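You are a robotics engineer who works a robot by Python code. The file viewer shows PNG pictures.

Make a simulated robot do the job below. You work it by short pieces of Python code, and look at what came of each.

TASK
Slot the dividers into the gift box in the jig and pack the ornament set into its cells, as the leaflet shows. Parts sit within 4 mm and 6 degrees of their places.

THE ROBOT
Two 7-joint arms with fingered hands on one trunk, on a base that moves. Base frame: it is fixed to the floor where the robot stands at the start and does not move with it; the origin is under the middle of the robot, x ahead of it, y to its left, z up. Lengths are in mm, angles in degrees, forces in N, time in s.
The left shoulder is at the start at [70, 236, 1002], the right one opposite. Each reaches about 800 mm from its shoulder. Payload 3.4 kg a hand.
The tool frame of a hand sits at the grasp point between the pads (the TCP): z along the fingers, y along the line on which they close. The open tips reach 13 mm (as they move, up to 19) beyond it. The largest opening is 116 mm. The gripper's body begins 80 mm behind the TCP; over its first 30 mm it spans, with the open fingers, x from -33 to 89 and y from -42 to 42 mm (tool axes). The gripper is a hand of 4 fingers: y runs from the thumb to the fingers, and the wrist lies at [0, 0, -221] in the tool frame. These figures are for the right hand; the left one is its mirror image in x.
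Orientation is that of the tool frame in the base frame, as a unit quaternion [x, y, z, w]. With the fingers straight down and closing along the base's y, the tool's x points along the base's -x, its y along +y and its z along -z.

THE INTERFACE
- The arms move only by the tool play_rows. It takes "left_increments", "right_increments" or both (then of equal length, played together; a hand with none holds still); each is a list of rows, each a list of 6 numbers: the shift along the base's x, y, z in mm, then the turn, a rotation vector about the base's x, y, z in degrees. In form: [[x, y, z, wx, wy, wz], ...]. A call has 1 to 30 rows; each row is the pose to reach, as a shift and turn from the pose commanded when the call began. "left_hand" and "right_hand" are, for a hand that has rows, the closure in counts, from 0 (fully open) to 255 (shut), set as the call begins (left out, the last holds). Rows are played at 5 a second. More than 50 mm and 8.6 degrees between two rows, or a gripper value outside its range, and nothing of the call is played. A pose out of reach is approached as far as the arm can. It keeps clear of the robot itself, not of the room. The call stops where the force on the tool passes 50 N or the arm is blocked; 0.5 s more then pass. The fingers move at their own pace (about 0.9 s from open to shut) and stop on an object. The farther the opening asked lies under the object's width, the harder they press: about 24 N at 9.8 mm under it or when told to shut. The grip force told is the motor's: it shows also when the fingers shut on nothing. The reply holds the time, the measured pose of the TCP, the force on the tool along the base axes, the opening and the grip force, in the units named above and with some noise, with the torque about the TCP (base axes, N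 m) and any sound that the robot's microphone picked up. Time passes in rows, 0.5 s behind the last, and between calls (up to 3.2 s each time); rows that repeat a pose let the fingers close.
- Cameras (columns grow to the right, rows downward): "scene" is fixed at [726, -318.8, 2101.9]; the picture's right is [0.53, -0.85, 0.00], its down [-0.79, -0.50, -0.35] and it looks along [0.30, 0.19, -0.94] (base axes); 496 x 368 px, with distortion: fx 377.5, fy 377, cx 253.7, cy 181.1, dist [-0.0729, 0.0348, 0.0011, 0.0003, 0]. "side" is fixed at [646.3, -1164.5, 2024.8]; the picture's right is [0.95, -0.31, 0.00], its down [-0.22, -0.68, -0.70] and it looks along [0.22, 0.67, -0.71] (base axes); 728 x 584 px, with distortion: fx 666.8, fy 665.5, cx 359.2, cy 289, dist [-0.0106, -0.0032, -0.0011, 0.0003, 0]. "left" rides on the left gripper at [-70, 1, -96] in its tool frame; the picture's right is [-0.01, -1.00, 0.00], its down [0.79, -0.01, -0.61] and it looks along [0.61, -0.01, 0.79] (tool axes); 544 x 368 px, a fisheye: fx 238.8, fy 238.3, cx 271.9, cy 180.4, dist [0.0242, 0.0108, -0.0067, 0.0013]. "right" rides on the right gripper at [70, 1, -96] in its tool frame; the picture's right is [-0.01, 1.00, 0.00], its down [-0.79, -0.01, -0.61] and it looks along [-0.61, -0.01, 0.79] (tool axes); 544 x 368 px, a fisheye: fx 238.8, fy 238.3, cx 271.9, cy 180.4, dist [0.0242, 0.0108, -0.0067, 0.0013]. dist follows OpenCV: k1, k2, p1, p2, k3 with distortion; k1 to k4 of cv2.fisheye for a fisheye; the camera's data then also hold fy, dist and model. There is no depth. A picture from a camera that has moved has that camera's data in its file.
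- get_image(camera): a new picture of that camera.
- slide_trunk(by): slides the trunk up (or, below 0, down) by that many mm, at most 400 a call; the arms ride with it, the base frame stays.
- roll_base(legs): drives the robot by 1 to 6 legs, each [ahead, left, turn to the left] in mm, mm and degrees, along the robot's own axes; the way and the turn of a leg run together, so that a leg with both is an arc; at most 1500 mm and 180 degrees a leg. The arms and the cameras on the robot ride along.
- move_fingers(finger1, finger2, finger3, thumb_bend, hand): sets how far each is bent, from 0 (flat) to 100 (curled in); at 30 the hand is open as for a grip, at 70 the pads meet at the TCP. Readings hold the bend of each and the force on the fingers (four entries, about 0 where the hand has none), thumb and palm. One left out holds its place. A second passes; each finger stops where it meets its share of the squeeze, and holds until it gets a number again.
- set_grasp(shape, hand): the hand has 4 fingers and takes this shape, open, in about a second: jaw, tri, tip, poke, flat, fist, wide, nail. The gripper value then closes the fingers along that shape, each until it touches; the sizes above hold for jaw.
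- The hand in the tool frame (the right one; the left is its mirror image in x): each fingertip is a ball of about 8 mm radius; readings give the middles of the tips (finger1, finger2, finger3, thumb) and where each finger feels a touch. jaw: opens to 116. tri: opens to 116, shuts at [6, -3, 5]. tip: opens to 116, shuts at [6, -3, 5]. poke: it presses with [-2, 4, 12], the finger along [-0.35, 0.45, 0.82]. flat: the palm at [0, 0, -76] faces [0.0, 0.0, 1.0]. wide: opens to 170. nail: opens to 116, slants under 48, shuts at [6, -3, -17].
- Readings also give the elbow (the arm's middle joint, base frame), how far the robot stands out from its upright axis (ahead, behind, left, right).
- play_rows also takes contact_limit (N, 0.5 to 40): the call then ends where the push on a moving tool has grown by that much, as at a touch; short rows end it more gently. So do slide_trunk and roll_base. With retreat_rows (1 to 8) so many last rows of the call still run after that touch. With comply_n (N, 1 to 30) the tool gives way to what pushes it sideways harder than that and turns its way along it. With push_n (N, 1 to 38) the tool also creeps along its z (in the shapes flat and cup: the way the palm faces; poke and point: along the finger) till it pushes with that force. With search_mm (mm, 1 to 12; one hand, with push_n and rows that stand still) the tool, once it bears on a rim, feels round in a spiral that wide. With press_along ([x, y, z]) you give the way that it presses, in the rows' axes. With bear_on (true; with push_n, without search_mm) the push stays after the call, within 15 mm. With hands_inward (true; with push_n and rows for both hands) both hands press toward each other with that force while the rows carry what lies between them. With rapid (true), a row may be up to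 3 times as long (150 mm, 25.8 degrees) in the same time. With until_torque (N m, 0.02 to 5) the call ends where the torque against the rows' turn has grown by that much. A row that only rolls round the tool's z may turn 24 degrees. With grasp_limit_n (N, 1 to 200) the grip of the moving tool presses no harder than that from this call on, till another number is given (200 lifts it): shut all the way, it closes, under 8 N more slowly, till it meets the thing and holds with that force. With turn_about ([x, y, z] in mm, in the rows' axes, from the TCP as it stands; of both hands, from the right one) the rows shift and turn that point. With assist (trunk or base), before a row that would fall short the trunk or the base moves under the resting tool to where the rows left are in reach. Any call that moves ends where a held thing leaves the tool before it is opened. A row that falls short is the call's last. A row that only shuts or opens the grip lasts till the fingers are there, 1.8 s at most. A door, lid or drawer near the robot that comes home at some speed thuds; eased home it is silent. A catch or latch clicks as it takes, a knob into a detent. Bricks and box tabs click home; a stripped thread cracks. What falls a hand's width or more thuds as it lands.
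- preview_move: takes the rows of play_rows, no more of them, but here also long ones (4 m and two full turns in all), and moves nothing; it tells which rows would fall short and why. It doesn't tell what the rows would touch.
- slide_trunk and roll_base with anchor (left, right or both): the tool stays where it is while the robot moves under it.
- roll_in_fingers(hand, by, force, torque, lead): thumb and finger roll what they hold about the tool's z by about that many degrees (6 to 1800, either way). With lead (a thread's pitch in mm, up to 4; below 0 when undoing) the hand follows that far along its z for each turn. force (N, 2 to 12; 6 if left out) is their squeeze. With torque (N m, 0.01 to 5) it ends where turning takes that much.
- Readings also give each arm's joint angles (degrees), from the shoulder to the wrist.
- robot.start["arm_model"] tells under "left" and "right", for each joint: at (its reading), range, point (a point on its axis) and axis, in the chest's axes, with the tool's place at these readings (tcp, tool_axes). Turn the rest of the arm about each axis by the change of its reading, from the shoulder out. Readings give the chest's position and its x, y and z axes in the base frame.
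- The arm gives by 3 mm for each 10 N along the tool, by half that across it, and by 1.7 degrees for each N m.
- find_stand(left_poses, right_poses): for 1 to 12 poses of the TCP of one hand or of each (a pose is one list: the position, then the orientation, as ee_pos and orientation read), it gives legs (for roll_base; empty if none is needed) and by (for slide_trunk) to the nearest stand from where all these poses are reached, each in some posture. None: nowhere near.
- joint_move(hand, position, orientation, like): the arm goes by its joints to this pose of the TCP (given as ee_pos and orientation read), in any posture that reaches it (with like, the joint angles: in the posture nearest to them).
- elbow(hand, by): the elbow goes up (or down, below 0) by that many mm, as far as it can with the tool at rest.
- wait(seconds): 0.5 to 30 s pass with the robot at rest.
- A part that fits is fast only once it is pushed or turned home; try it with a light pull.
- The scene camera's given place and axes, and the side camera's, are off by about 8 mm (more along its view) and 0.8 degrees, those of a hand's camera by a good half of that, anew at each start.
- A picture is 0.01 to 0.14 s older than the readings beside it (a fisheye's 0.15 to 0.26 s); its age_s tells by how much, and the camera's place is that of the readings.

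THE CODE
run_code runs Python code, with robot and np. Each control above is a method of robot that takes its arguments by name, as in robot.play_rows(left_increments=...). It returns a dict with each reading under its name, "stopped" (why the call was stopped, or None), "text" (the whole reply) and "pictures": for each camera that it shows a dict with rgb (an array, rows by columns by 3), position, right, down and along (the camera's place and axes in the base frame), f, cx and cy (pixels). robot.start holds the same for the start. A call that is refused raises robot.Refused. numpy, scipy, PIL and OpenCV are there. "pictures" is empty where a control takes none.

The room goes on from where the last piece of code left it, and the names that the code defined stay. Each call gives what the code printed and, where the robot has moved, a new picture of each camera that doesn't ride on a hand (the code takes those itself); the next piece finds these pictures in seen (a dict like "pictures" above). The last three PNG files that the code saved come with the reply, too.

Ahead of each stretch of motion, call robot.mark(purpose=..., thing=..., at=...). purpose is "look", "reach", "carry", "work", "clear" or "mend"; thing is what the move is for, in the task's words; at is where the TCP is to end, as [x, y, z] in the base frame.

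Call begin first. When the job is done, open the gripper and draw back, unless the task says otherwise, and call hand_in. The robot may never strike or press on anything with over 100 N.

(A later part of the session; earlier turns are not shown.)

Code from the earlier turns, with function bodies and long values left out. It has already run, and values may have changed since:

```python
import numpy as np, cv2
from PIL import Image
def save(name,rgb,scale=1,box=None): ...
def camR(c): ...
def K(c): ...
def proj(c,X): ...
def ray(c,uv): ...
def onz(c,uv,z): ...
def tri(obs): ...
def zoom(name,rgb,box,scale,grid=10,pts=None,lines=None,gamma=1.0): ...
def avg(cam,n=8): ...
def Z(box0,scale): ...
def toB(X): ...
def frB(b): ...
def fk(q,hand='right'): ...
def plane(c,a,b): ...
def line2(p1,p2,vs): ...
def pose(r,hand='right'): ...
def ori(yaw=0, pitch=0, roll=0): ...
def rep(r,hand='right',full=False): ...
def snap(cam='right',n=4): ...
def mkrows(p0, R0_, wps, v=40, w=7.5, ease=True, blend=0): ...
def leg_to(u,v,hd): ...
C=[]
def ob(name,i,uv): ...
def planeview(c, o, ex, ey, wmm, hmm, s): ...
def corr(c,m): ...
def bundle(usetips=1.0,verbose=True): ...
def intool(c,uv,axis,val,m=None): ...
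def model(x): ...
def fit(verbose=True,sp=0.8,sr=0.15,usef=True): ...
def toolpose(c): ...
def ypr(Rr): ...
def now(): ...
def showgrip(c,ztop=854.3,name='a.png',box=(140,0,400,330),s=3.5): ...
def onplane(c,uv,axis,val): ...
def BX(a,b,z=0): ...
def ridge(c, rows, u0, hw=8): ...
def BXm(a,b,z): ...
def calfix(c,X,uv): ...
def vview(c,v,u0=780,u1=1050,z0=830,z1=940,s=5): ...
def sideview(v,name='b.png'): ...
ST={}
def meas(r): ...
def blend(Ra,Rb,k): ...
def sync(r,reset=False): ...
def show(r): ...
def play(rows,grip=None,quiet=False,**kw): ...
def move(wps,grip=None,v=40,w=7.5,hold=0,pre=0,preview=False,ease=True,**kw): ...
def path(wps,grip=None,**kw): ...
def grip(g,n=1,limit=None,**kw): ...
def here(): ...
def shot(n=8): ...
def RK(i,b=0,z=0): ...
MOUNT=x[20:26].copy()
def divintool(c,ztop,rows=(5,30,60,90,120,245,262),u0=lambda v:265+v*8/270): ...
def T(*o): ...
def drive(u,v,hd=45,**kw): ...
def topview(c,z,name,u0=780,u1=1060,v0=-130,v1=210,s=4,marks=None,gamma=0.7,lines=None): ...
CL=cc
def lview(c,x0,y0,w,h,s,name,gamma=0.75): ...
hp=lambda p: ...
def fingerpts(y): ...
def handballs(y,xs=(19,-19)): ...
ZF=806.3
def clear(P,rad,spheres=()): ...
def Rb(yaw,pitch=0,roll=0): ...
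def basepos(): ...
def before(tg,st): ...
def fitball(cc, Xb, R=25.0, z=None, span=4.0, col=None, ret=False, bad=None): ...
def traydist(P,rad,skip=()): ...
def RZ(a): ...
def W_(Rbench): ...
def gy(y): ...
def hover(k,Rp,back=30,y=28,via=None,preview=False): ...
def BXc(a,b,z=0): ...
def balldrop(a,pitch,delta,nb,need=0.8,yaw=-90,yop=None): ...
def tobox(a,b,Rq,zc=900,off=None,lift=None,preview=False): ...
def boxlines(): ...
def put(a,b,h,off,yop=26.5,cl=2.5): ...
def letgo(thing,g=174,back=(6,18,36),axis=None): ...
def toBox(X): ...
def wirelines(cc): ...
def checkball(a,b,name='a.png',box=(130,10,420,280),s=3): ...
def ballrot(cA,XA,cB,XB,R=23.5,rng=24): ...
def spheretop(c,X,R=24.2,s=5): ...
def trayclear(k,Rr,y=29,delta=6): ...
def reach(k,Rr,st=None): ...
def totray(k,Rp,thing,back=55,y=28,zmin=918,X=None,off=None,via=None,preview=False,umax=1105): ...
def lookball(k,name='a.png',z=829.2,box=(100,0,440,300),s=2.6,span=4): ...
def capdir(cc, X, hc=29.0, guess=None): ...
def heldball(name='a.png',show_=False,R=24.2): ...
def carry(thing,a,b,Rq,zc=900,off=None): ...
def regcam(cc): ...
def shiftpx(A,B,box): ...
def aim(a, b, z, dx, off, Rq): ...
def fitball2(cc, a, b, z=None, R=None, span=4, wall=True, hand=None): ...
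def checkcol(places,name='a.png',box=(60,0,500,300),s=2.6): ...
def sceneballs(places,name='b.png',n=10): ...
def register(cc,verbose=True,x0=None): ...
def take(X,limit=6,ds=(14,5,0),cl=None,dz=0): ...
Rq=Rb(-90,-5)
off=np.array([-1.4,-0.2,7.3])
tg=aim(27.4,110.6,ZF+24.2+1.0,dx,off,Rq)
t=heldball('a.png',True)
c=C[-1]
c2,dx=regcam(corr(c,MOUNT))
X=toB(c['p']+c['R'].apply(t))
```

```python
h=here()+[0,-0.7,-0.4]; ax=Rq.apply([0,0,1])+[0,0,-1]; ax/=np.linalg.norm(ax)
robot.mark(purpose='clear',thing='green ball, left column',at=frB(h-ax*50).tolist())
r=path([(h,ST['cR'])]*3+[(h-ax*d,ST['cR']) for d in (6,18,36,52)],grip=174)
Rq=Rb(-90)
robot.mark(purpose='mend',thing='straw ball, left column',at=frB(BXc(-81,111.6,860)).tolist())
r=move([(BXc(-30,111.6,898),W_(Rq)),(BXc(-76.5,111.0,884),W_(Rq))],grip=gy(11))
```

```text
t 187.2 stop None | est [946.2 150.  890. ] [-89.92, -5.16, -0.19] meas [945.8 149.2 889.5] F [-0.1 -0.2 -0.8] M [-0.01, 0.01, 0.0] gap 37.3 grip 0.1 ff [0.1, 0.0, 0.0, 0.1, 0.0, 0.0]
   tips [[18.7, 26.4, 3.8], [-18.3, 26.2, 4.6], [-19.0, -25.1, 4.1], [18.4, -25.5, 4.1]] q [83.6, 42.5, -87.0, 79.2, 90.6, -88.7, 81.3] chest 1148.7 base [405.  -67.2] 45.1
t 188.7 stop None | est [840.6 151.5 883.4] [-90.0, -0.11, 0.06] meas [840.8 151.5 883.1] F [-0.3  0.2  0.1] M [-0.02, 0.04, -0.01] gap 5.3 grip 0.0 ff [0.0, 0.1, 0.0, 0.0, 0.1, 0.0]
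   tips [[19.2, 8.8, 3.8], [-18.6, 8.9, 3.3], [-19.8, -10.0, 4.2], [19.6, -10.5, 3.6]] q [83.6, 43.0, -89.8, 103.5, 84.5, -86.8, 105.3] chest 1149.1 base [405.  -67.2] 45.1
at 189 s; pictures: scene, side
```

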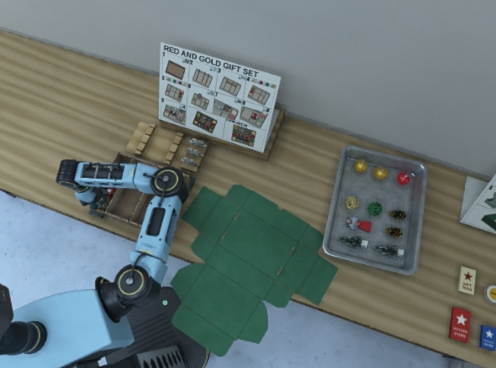

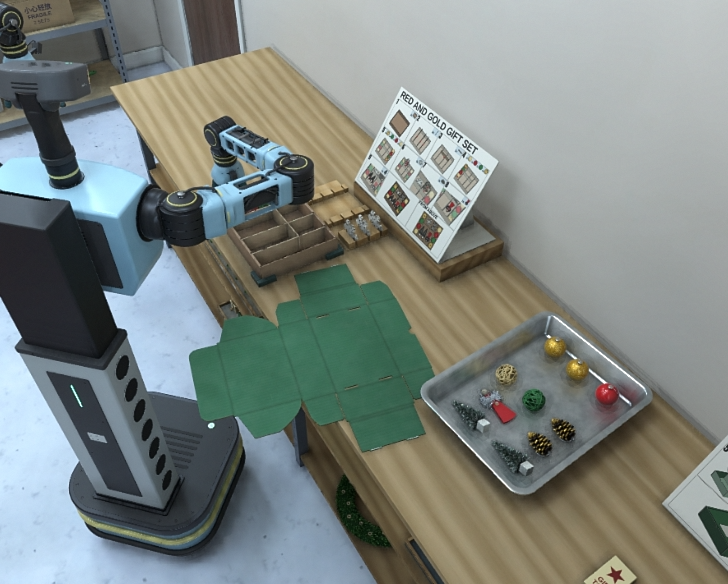

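```python
c2=checkcol([(-77,111.5),(-25.4,112),(27.5,112)],box=(140,60,480,290),s=3.2)
zoom('b.png',C[-1]['rgb'],(0,0,544,368),2,grid=0,gamma=0.8,lines=wirelines(c2))
```

```text
shot 47
   register: da,db,dyaw,dz [0.47, -0.91, 0.04, 0.8] {'a-108': (51, -0.1), 'a29': (3, 0.1), 'a108': (56, 0.0), 'b-14': (2, -0.5), 'b81': (22, 0.0)}
   ball [841.1 152.6 830.5] R 23.3 inliers 20 of 49
   in box [-74.8 113.4] inliers 12 of 44 wanted -77 111.5
   ball [887.6 149.4 830.5] R 23.6 inliers 34 of 56
   in box [-28.7 108.2] inliers 22 of 39 wanted -25.4 112
   ball [939.1 154.7 830.5] R 23.6 inliers 45 of 73
   in box [ 22.9 114.8] inliers 41 of 63 wanted 27.5 112
at 189 s; pictures: a.png, b.png
```

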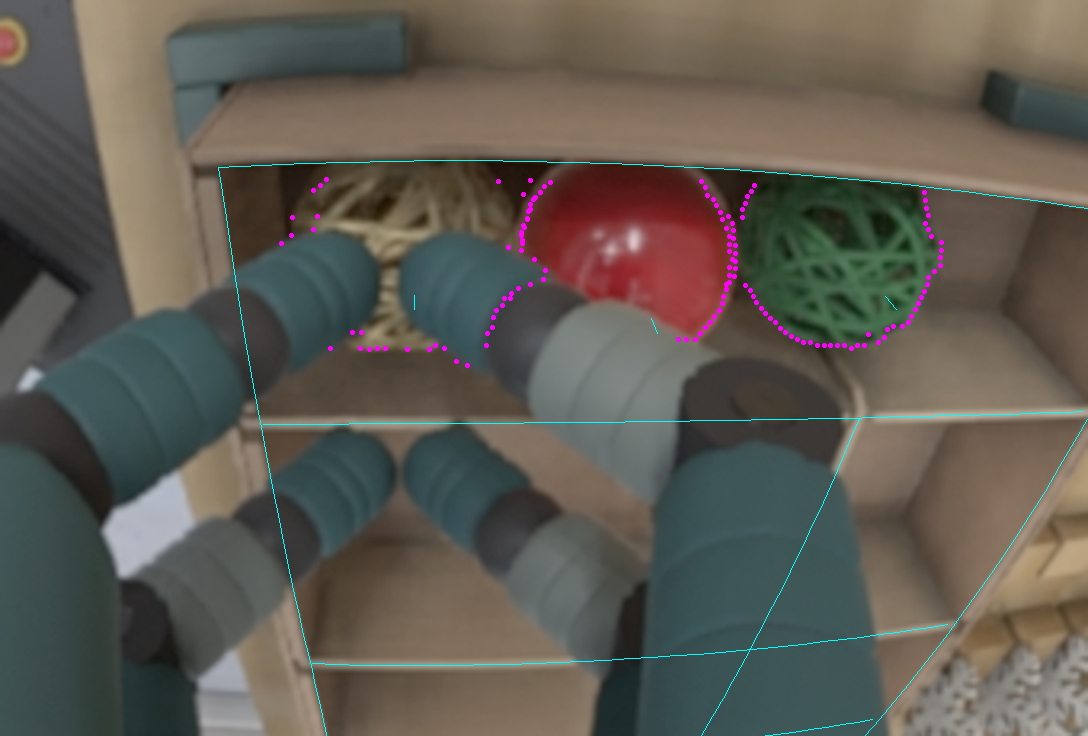

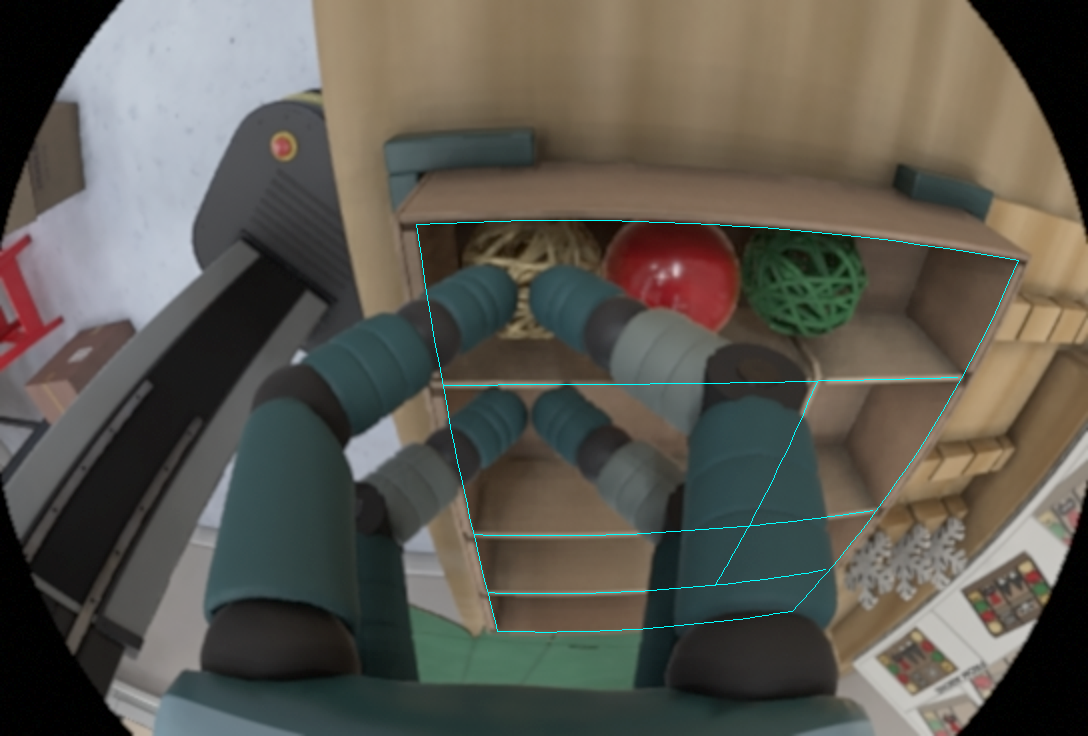

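```python
def outline(cc,X,R=24.2,n=60):
    cp=toB(cc['position']); d=np.array(X)-cp; D=np.linalg.norm(d); d/=D; e1=np.cross(d,[1,0,0.01]); e1/=np.linalg.norm(e1); e2=np.cross(d,e1); th=np.arcsin(R/D)
    return proj(cc,frB([cp+100*(np.cos(th)*d+np.sin(th)*(np.cos(a)*e1+np.sin(a)*e2)) for a in np.linspace(0,2*np.pi,n)]))
def seg(cc,p,q,n=25): return proj(cc,frB([BXc(*(np.array(p)+(np.array(q)-np.array(p))*t)) for t in np.linspace(0,1,n)]))
def floorl(cc,z=ZF): return [seg(cc,(108,82.6,z),(108,140.6,z)),seg(cc,(-108,82.6,z),(-108,140.6,z)),seg(cc,(-108,82.6,z),(108,82.6,z)),seg(cc,(108,82.6,z),(108,82.6,853.5)),seg(cc,(108,79.8,z),(108,-13,z))]
c47=c2
zoom('a.png',C[47]['rgb'],(200,100,520,240),4,grid=0,gamma=0.6,lines=floorl(c47)+[outline(c47,BXc(a,112.4,830.5)) for a in (-81,-27,27)])
c44,_=regcam(corr(C[44],MOUNT))
zoom('b.png',C[44]['rgb'],(80,80,400,220),4,grid=0,gamma=0.6,lines=floorl(c44)+[outline(c44,BXc(a,112.4,830.5)) for a in (-81,-27)])
zoom('c.png',C[47]['rgb'],(200,100,520,240),4,grid=0,gamma=0.6)
```

```text
register: da,db,dyaw,dz [-0.77, 4.36, -0.12, 1.49] {'a-108': (19, 0.0), 'a29': (23, -0.4), 'a108': (42, 0.0), 'b81': (7, -0.0)}
at 189 s; pictures: a.png, b.png, c.png
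```

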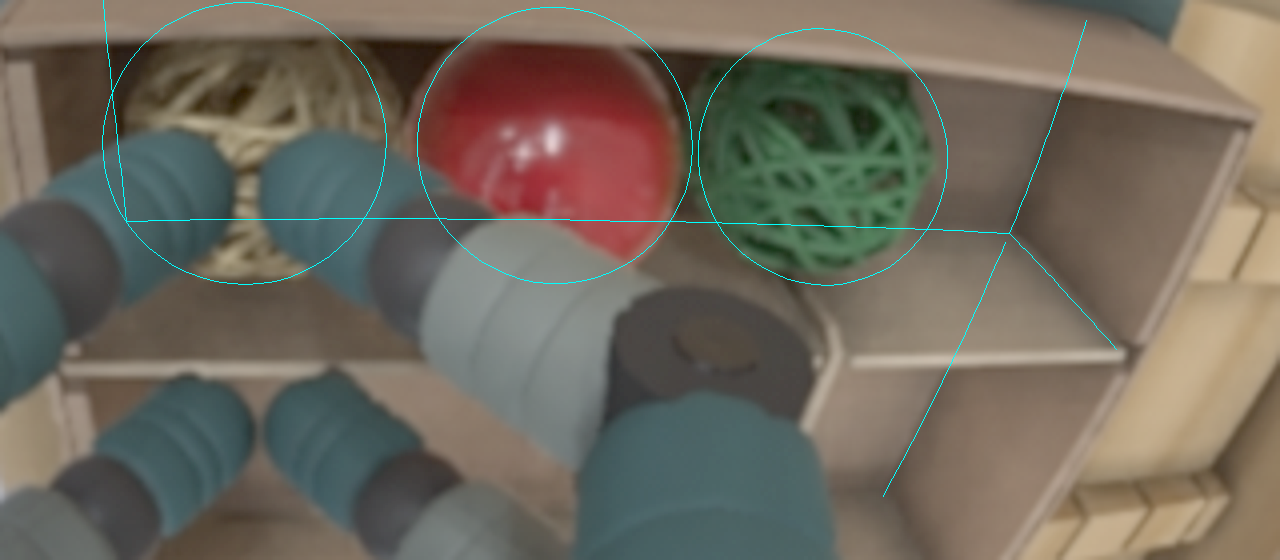

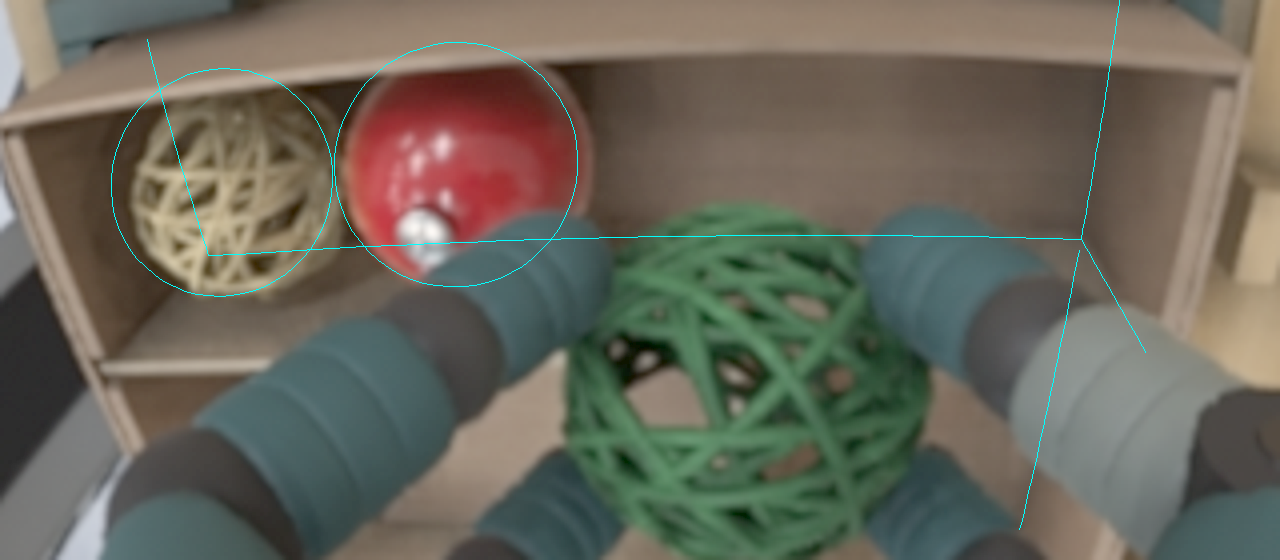

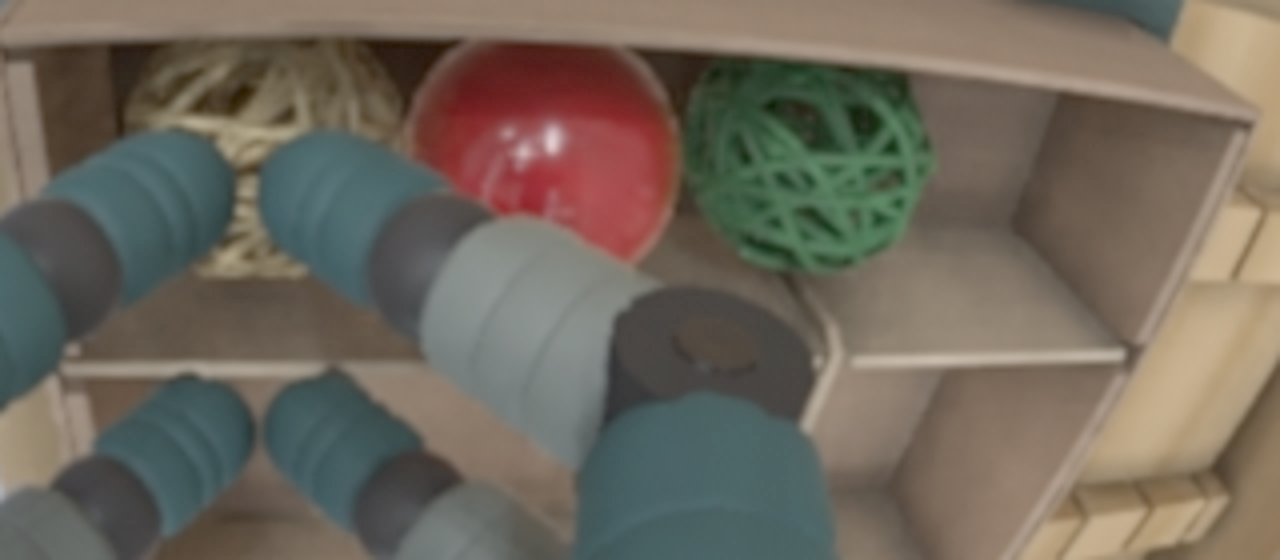

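```python
for i,nm in ((45,'a.png'),(46,'b.png')):
    cc,_=regcam(corr(C[i],MOUNT))
    zoom(nm,C[i]['rgb'],(60,110,330,250),4.5,grid=0,gamma=0.6,lines=[outline(cc,BXc(a,b,830.5)) for a,b in ((-77,112),(-25,111.5))])
im=avg('side',6); zoom('c.png',im['rgb'],(210,180,330,270),8,grid=0,gamma=0.8)
```

```text
register: da,db,dyaw,dz [0.68, 0.64, -0.06, 1.35] {'a-108': (16, -0.1), 'a29': (34, 0.3), 'a108': (8, -0.4), 'b81': (6, -0.0)}
   register: da,db,dyaw,dz [-0.07, -2.36, 0.04, 0.7] {'a-108': (23, 0.0), 'a29': (35, 0.0), 'a108': (7, -2.0), 'b81': (18, -0.0)}
at 189 s; pictures: a.png, b.png, c.png
```

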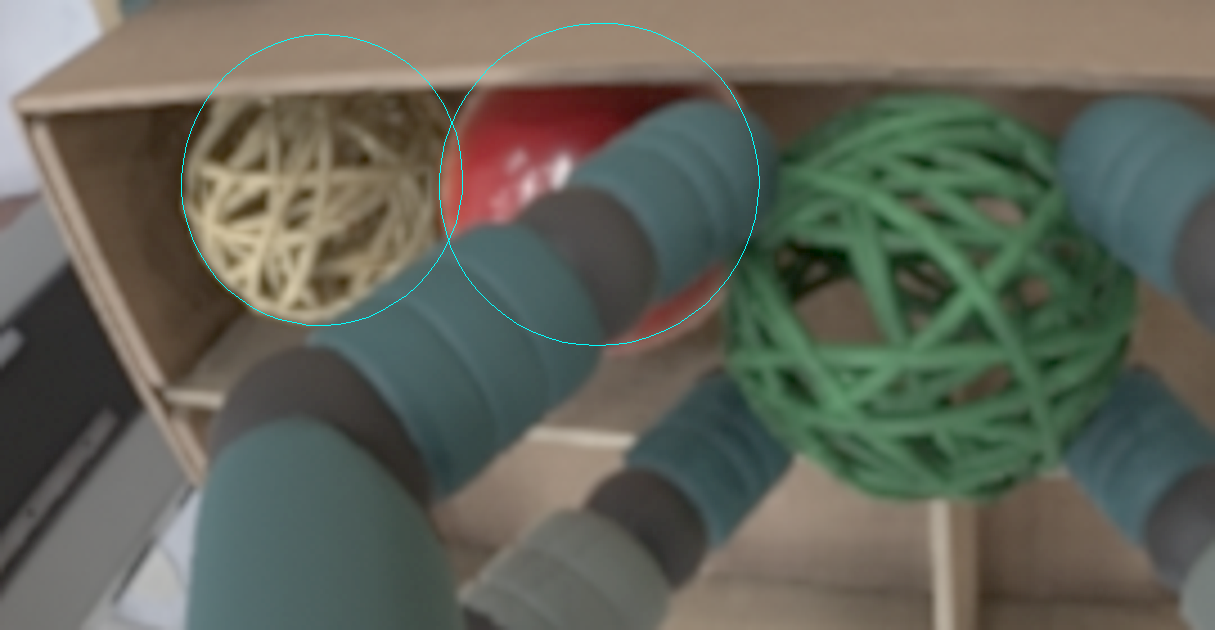

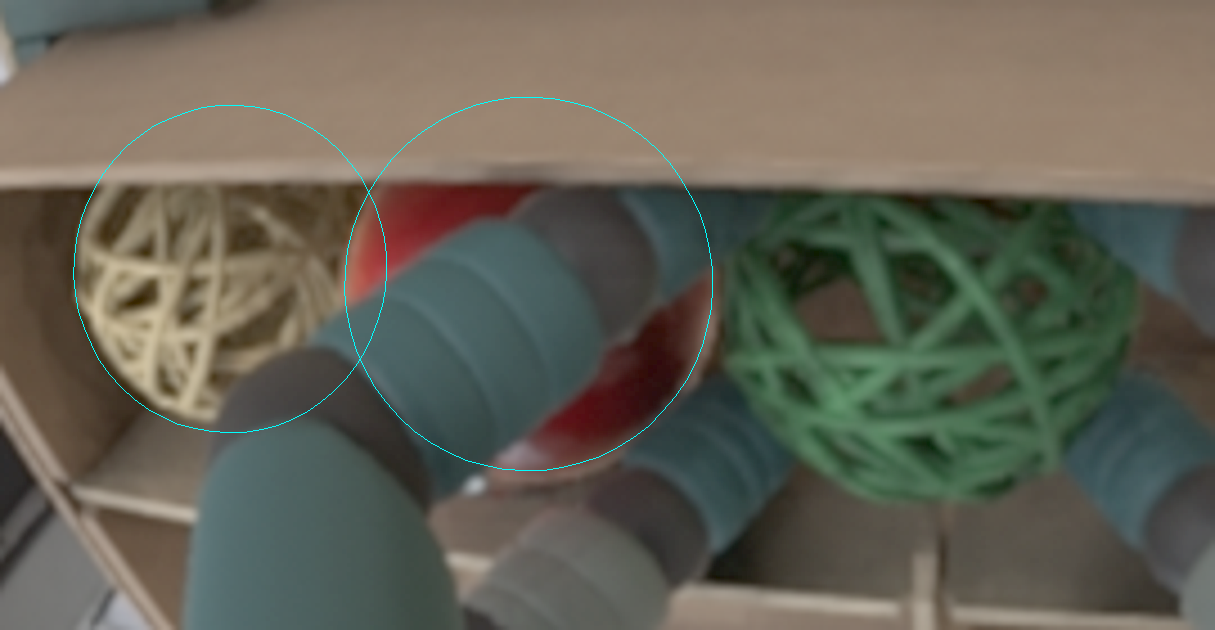

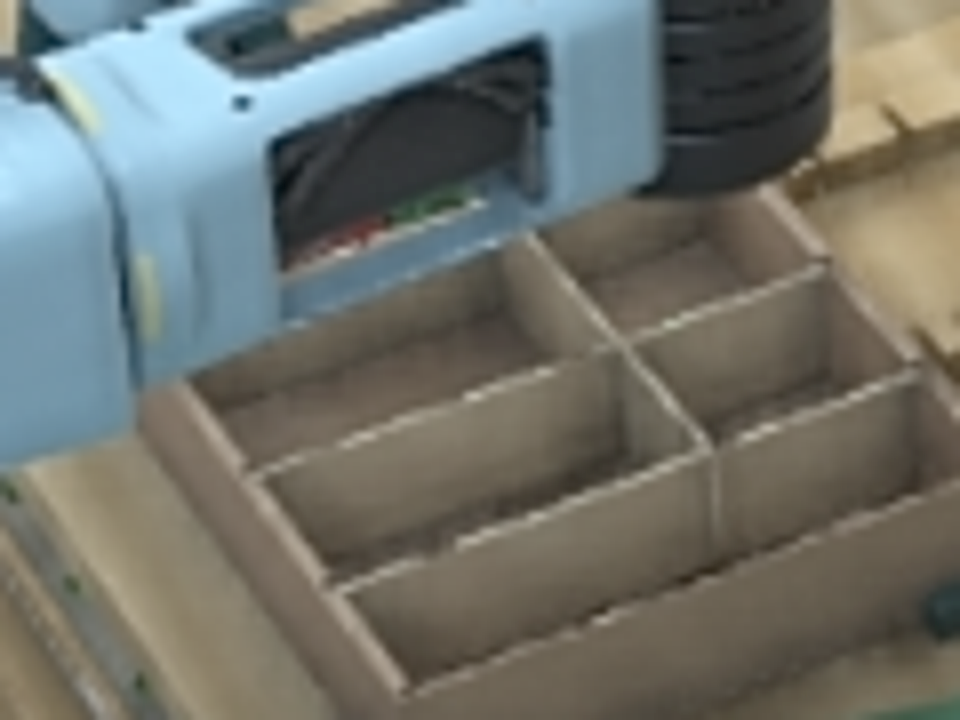

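```python
dx=np.array([0.47,-0.91,0.04,0.8]); Rq=Rb(-90)
tg=aim(-76.8,111.8,857.0,dx,np.zeros(3),Rq); print(tg,here())
r=path([(tg+[0,0,z],W_(Rq)) for z in (18,10,5,2,0)],contact_limit=2.0)
```

```text
[839.9 151.3 857.7] [840.3 151.5 883.7]
t 190.4 stop None | est [840.9 150.9 856.3] [-89.98, -0.18, 0.07] meas [841.3 150.7 855.7] F [-1.6 -0.7  0.7] M [-0.03, -0.01, -0.02] gap 6.0 grip 0.1 ff [0.1, 0.1, 0.2, 0.0, 0.1, 0.0]
   tips [[19.6, 10.7, 5.0], [-18.2, 11.4, 4.5], [-19.5, -11.0, 5.1], [18.5, -11.2, 5.2]] q [80.8, 42.7, -91.1, 102.5, 81.8, -84.1, 104.9] chest 1149.1 base [405.  -67.2] 45.1
at 190 s; pictures: scene, side
```

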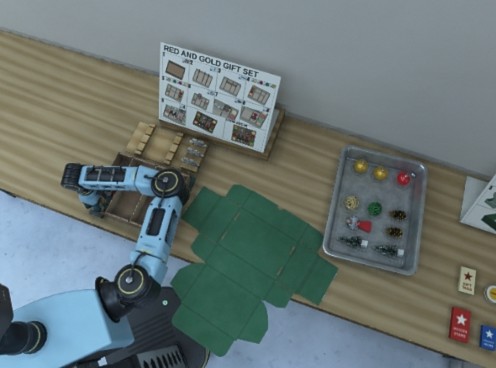

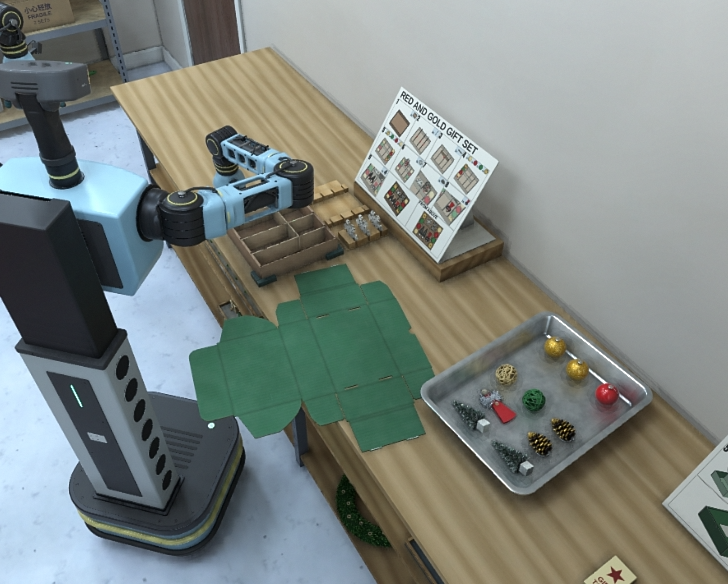

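```python
c=shot(6); c2,dx=regcam(corr(c,MOUNT))
zoom('a.png',c['rgb'],(150,100,430,290),4,grid=0,gamma=0.6,lines=wirelines(c2)+[outline(c2,BXc(a,b,830.5)) for a,b in ((-77.6,113.5),(-28.5,112.4))])
print(r['text'][-1800:])
```

```text
shot 48
   register: da,db,dyaw,dz [0.95, -1.13, 0.02, 1.57] {'a-108': (57, 0.0), 'a29': (5, -0.1), 'a108': (52, 0.0), 'b-14': (2, 1.7), 'b81': (20, -0.0)}
clock: 190.4
left_ee_pos: [343.8, 564.9, 1143.1]
left_orientation: [-0.486, 0.874, -0.001, 0.0]
left_force: [-0.6, -1.1, -0.7]
left_moment: [0.01, -0.02, 0.0]
left_finger_gap: 115.8
left_gripper_force: 0.2
left_shape: jaw
left_bend: [30.0, 30.0, 30.0, 30.0]
left_finger forces: [0.0, 0.0, 0.1, 0.0, 0.0, 0.0]
left_fingertips: [[-19.2, 65.9, 5.2], [18.5, 65.7, 5.0], [18.7, -67.0, 5.2], [-19.0, -66.0, 5.7]]
left_joint angles: [-11.0, 131.1, 25.4, 97.6, -48.7, 93.3, -67.6]
left_elbow: [109.3, 367.8, 1330.2]
right_ee_pos: [784.4, 340.1, 855.9]
right_orientation: [0.621, 0.784, -0.002, -0.002]
right_force: [-1.4, -1.0, 0.7]
right_moment: [-0.03, -0.02, -0.02]
right_finger_gap: 6.0
right_gripper_force: 0.1
right_shape: jaw
right_bend: [68.0, 68.0, 68.0, 68.0]
right_finger forces: [0.1, 0.1, 0.2, 0.0, 0.1, 0.0]
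right_fingertips: [[19.6, 10.7, 5.0], [-18.2, 11.4, 4.5], [-19.5, -11.0, 5.1], [18.5, -11.2, 5.2]]
right_touch: [-, -, [-13.5, -12.4, 13.9], -]
right_joint angles: [80.8, 42.7, -91.1, 102.5, 81.8, -84.1, 104.9]
right_elbow: [901.6, 60.9, 1111.5]
right joints allow a turn about the tool's z of: [70.0, -270.0]
trunk travel left (down, up): [-655.0, 285.0]
robot x, y, heading: [409.6, 27.8, 58.4]
stands out: [539.0, 263.0, 510.0, 463.0]
chest position: [410.1, 29.2, 1149.1]
chest axes: [[0.5289, 0.8487, -0.0025], [-0.8487, 0.5289, -0.0005], [0.0009, 0.0024, 1.0]]
at 190 s; pictures: a.png
```

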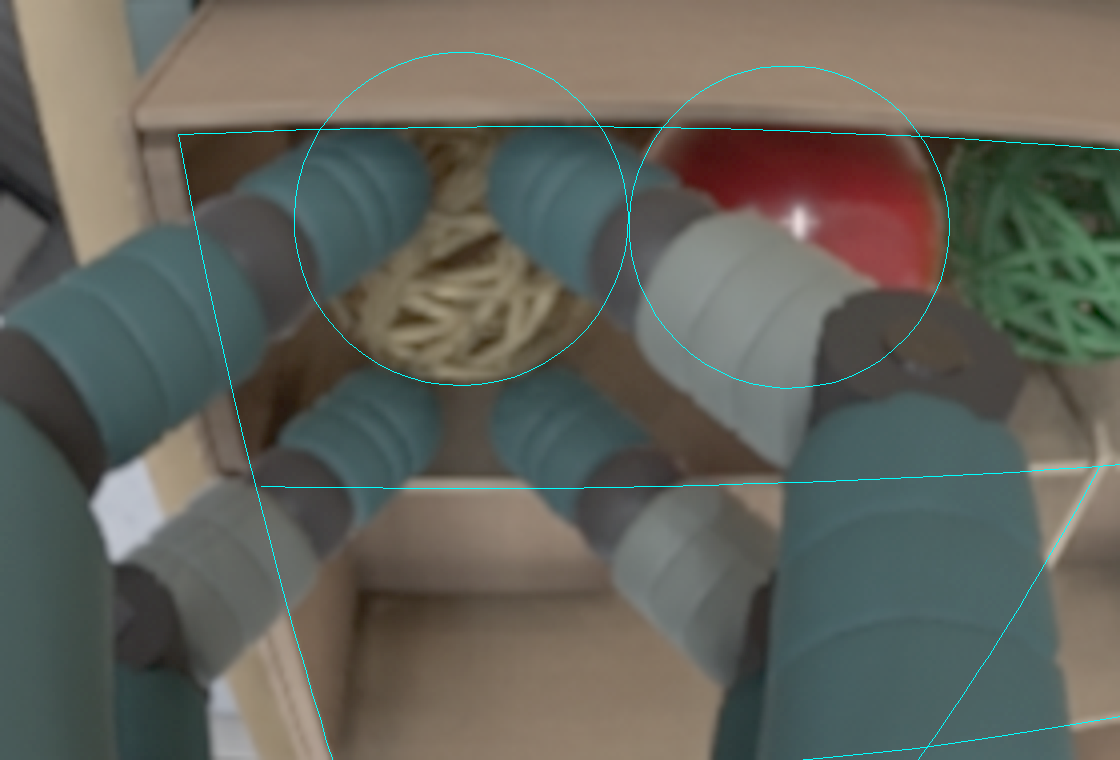

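```python
h=here()
r=path([(h+[d,0,z],W_(Rq)) for d,z in ((-0.5,-1.2),(-2.5,-1.5),(-5,-1.5),(-7,-1.5))])
print(r['right_touch'])
```

```text
t 191.9 stop None | est [833.8 151.1 855.8] [-90.04, 0.18, -0.31] meas [833.9 151.1 855.4] F [ 1.4 -0.5  3.7] M [-0.04, -0.06, 0.02] gap 6.5 grip 0.0 ff [0.9, 3.3, 0.0, 0.0, 0.0, 0.1]
   tips [[19.1, 11.7, 5.2], [-19.2, 12.1, 4.9], [-19.5, -11.0, 5.1], [18.5, -11.2, 5.2]] q [82.0, 41.9, -92.8, 103.2, 82.1, -83.8, 106.8] chest 1148.6 base [405.  -67.2] 45.1
[[14.0, 13.6, 14.1], [-14.2, 13.6, 14.1], None, None]
at 192 s; pictures: scene, side
```

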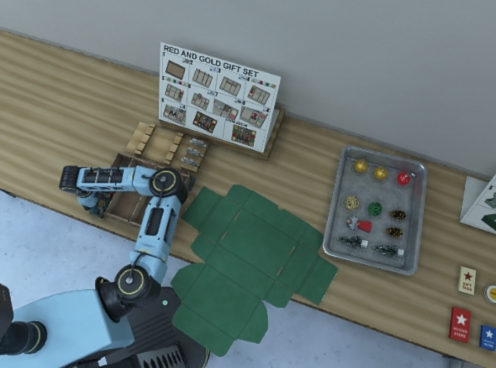

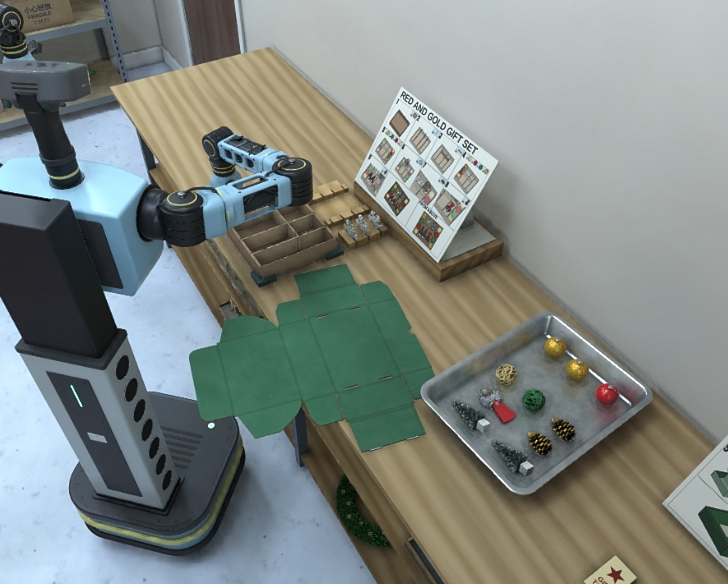

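```python
c=shot(6); c2,dx=regcam(corr(c,MOUNT))
zoom('a.png',c['rgb'],(150,100,430,290),4,grid=0,gamma=0.6,lines=wirelines(c2)+[outline(c2,BXc(a,b,830.0),23.7) for a,b in ((-81,113),(-28.5,112.4))])
print(toBox(toB(c['p'])-[dx[0],dx[1],dx[3]]))
```

```text
shot 49
   register: da,db,dyaw,dz [0.67, -1.31, 0.19, 1.88] {'a-108': (57, 0.1), 'a29': (7, -0.8), 'a108': (41, 0.3), 'b-14': (5, -0.6), 'b81': (24, 0.0)}
[-83.5 111.9 853.9]
at 192 s; pictures: a.png
```

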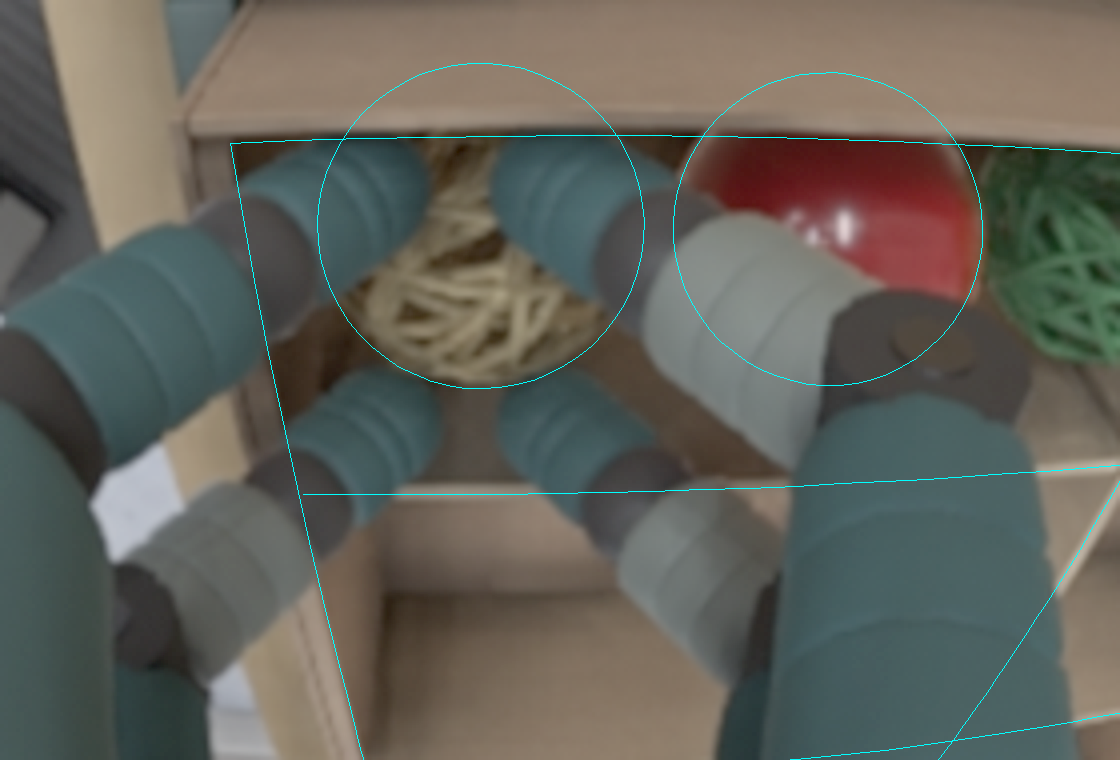

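```python
h=here()
robot.mark(purpose='clear',thing='straw ball, left column',at=frB(h+[8,0,50]).tolist())
r=path([(h+[d,0,z],W_(Rq)) for d,z in ((0,3),(0,12),(3,32),(8,50))])
```

```text
t 193.6 stop None | est [841.5 151.8 905.1] [-90.01, -0.0, 0.02] meas [841.5 152.  905.1] F [-0.9  0.1  0.2] M [-0.0, -0.01, -0.01] gap 6.5 grip 0.1 ff [0.0, 0.1, 0.1, 0.0, 0.0, 0.0]
   tips [[18.9, 11.2, 4.4], [-18.6, 10.9, 3.4], [-19.5, -11.0, 5.1], [18.5, -11.2, 5.2]] q [85.8, 43.2, -88.7, 103.9, 86.5, -89.1, 105.5] chest 1148.6 base [405.  -67.2] 45.1
at 194 s; pictures: scene, side
```

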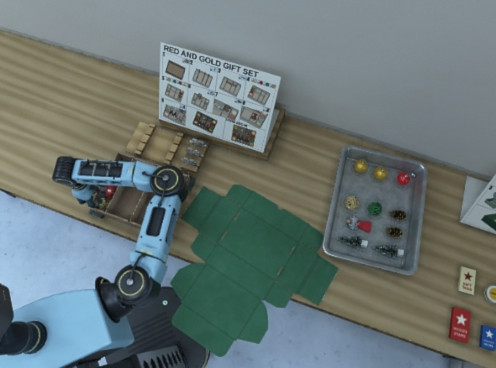

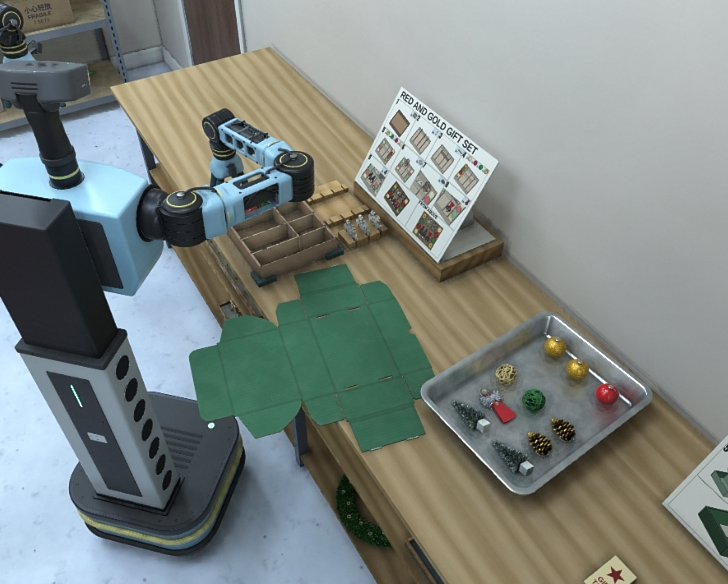

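```python
c2=checkcol([(-81,112.5),(-28.5,112),(24,113)],box=(200,70,460,190),s=4.5)
zoom('b.png',C[-1]['rgb'],(200,70,460,190),4.5,grid=0,gamma=0.7,lines=[outline(c2,BXc(a,b,830.2),24) for a,b in ((-81,112.4),(-27,112.4),(27,112.4))])
```

```text
shot 50
   register: da,db,dyaw,dz [1.94, -0.52, 0.17, 2.68] {'a-108': (51, -0.0), 'a108': (44, 0.0), 'b81': (29, -0.0)}
   ball [839.5 148.2 830.5] R 25.5 inliers 12 of 26
   in box [-76.1 110.2] inliers 10 of 26 wanted -81 112.5
   ball [887.8 149.5 830.5] R 23.4 inliers 42 of 66
   in box [-29.1 110.2] inliers 21 of 45 wanted -28.5 112
   ball [939.2 154.2 830.5] R 23.6 inliers 45 of 80
   in box [ 23.  114.2] inliers 38 of 67 wanted 24 113
at 194 s; pictures: a.png, b.png
```

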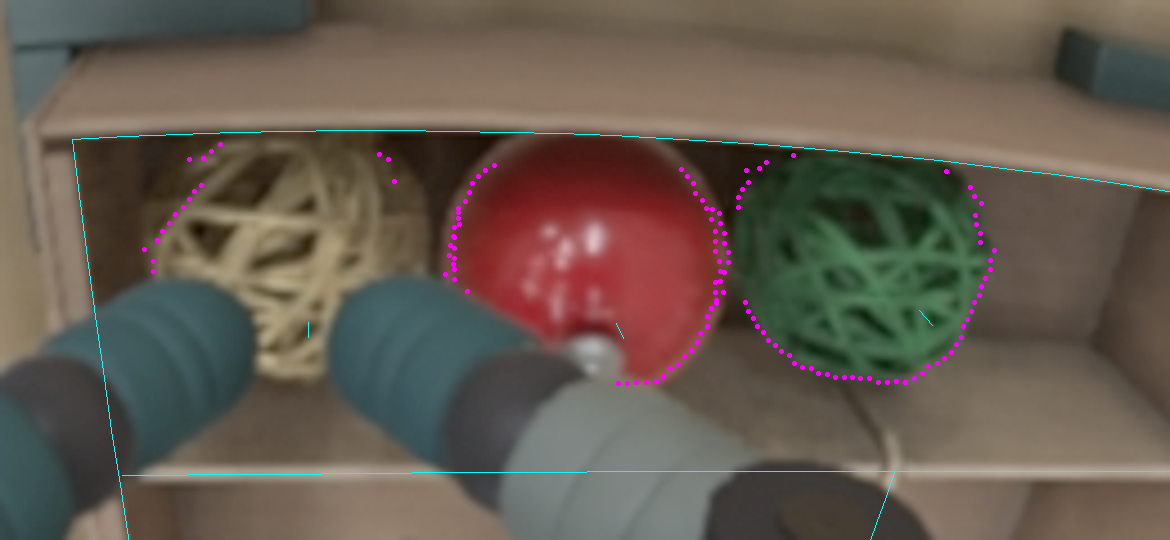

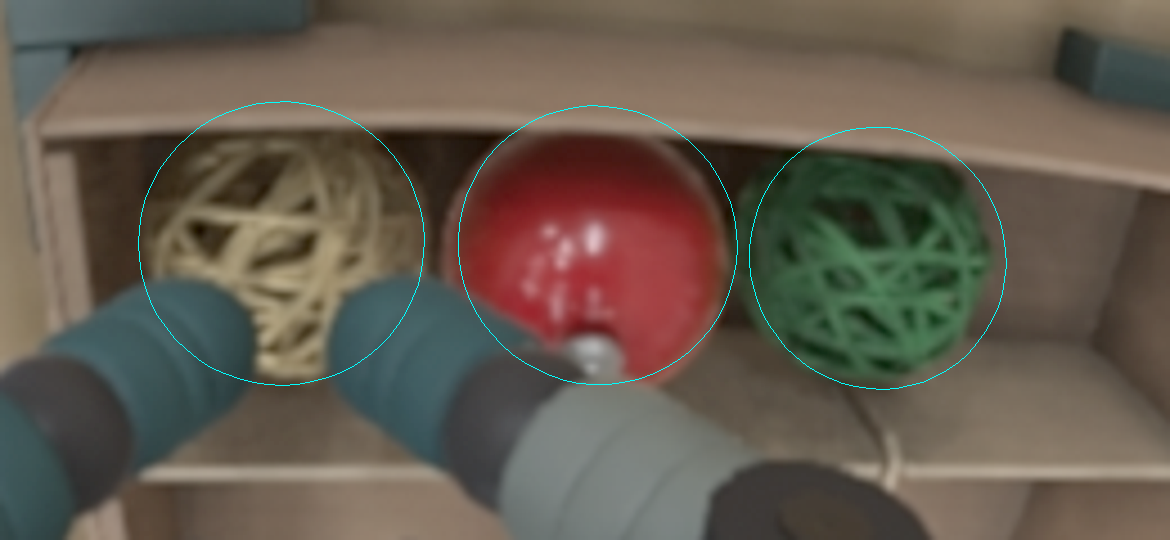

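```python
ims=[Image.fromarray(C[i]['rgb']).resize((408,276)) for i in range(31,43)]
M=Image.new('RGB',(408*3,276*4))
from PIL import ImageDraw
for j,im in enumerate(ims):
    ImageDraw.Draw(im).text((3,3),str(31+j),fill=(255,255,0)); M.paste(im,((j%3)*408,(j//3)*276))
M.save('a.png')
```

```text
at 194 s; pictures: a.png
```

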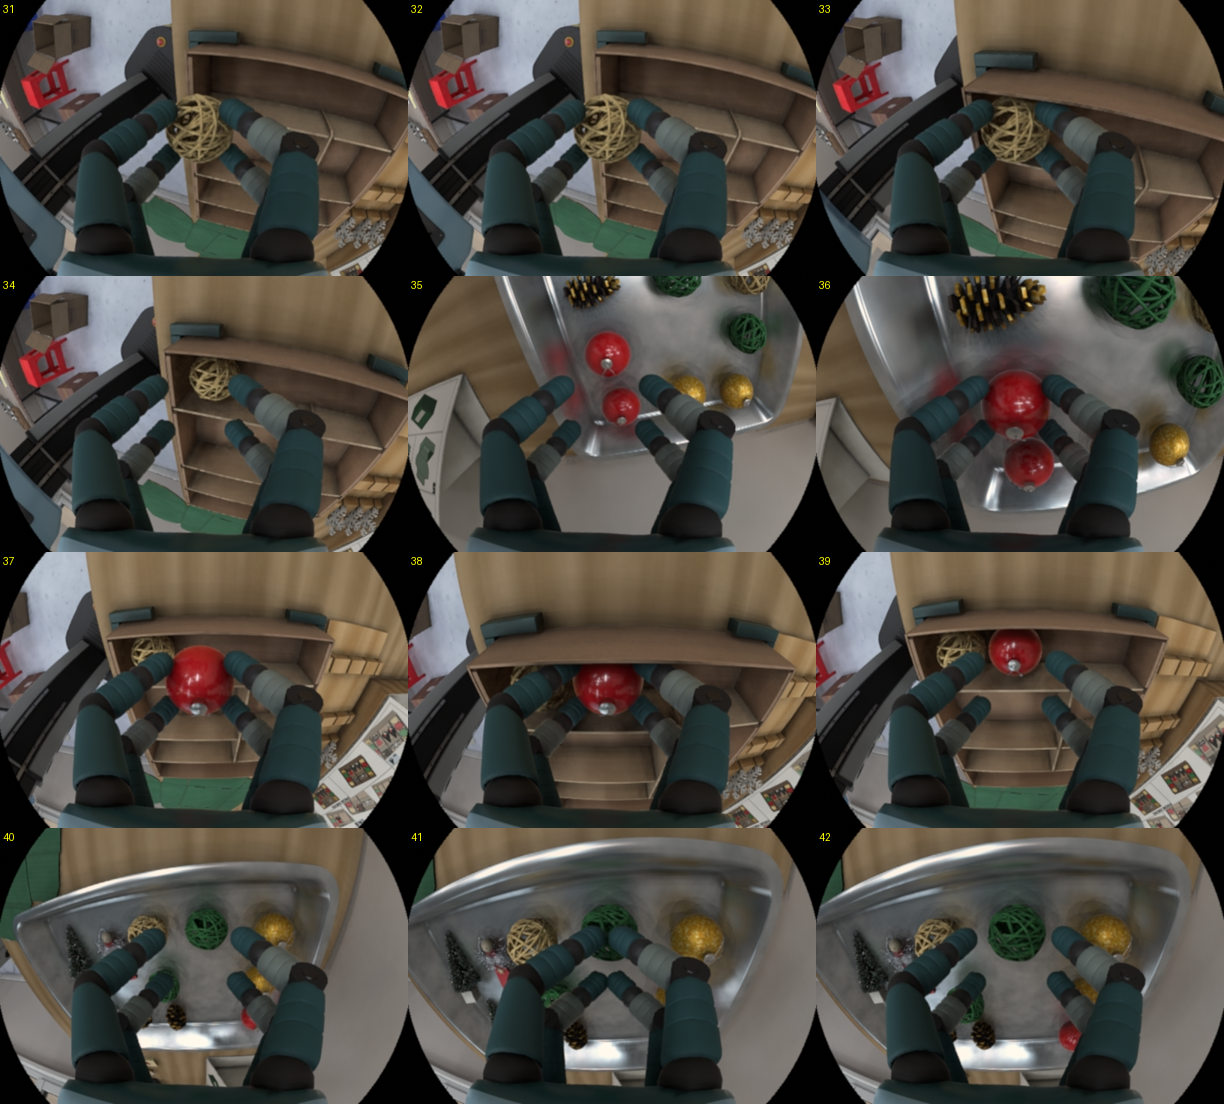

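```python
M=Image.new('RGB',(1280,900))
for j,(i,box) in enumerate([(37,(225,170,305,230)),(39,(225,110,305,170)),(36,(225,170,305,230)),(36,(440,200,520,260))]):
    im=Image.fromarray(C[i]['rgb']).crop(box).resize((640,480),Image.BICUBIC); M.paste(im,((j%2)*640,(j//2)*450))
M.save('a.png')
cc=corr(C[37],MOUNT); print(np.linalg.norm(cc['position']-(C[37]['p']+C[37]['R'].apply([0,0,-17]))))
zoom('b.png',CL['rgb'],(0,0,544,368),2,grid=0)
```

```text
107.64927068791437
at 194 s; pictures: a.png, b.png
```

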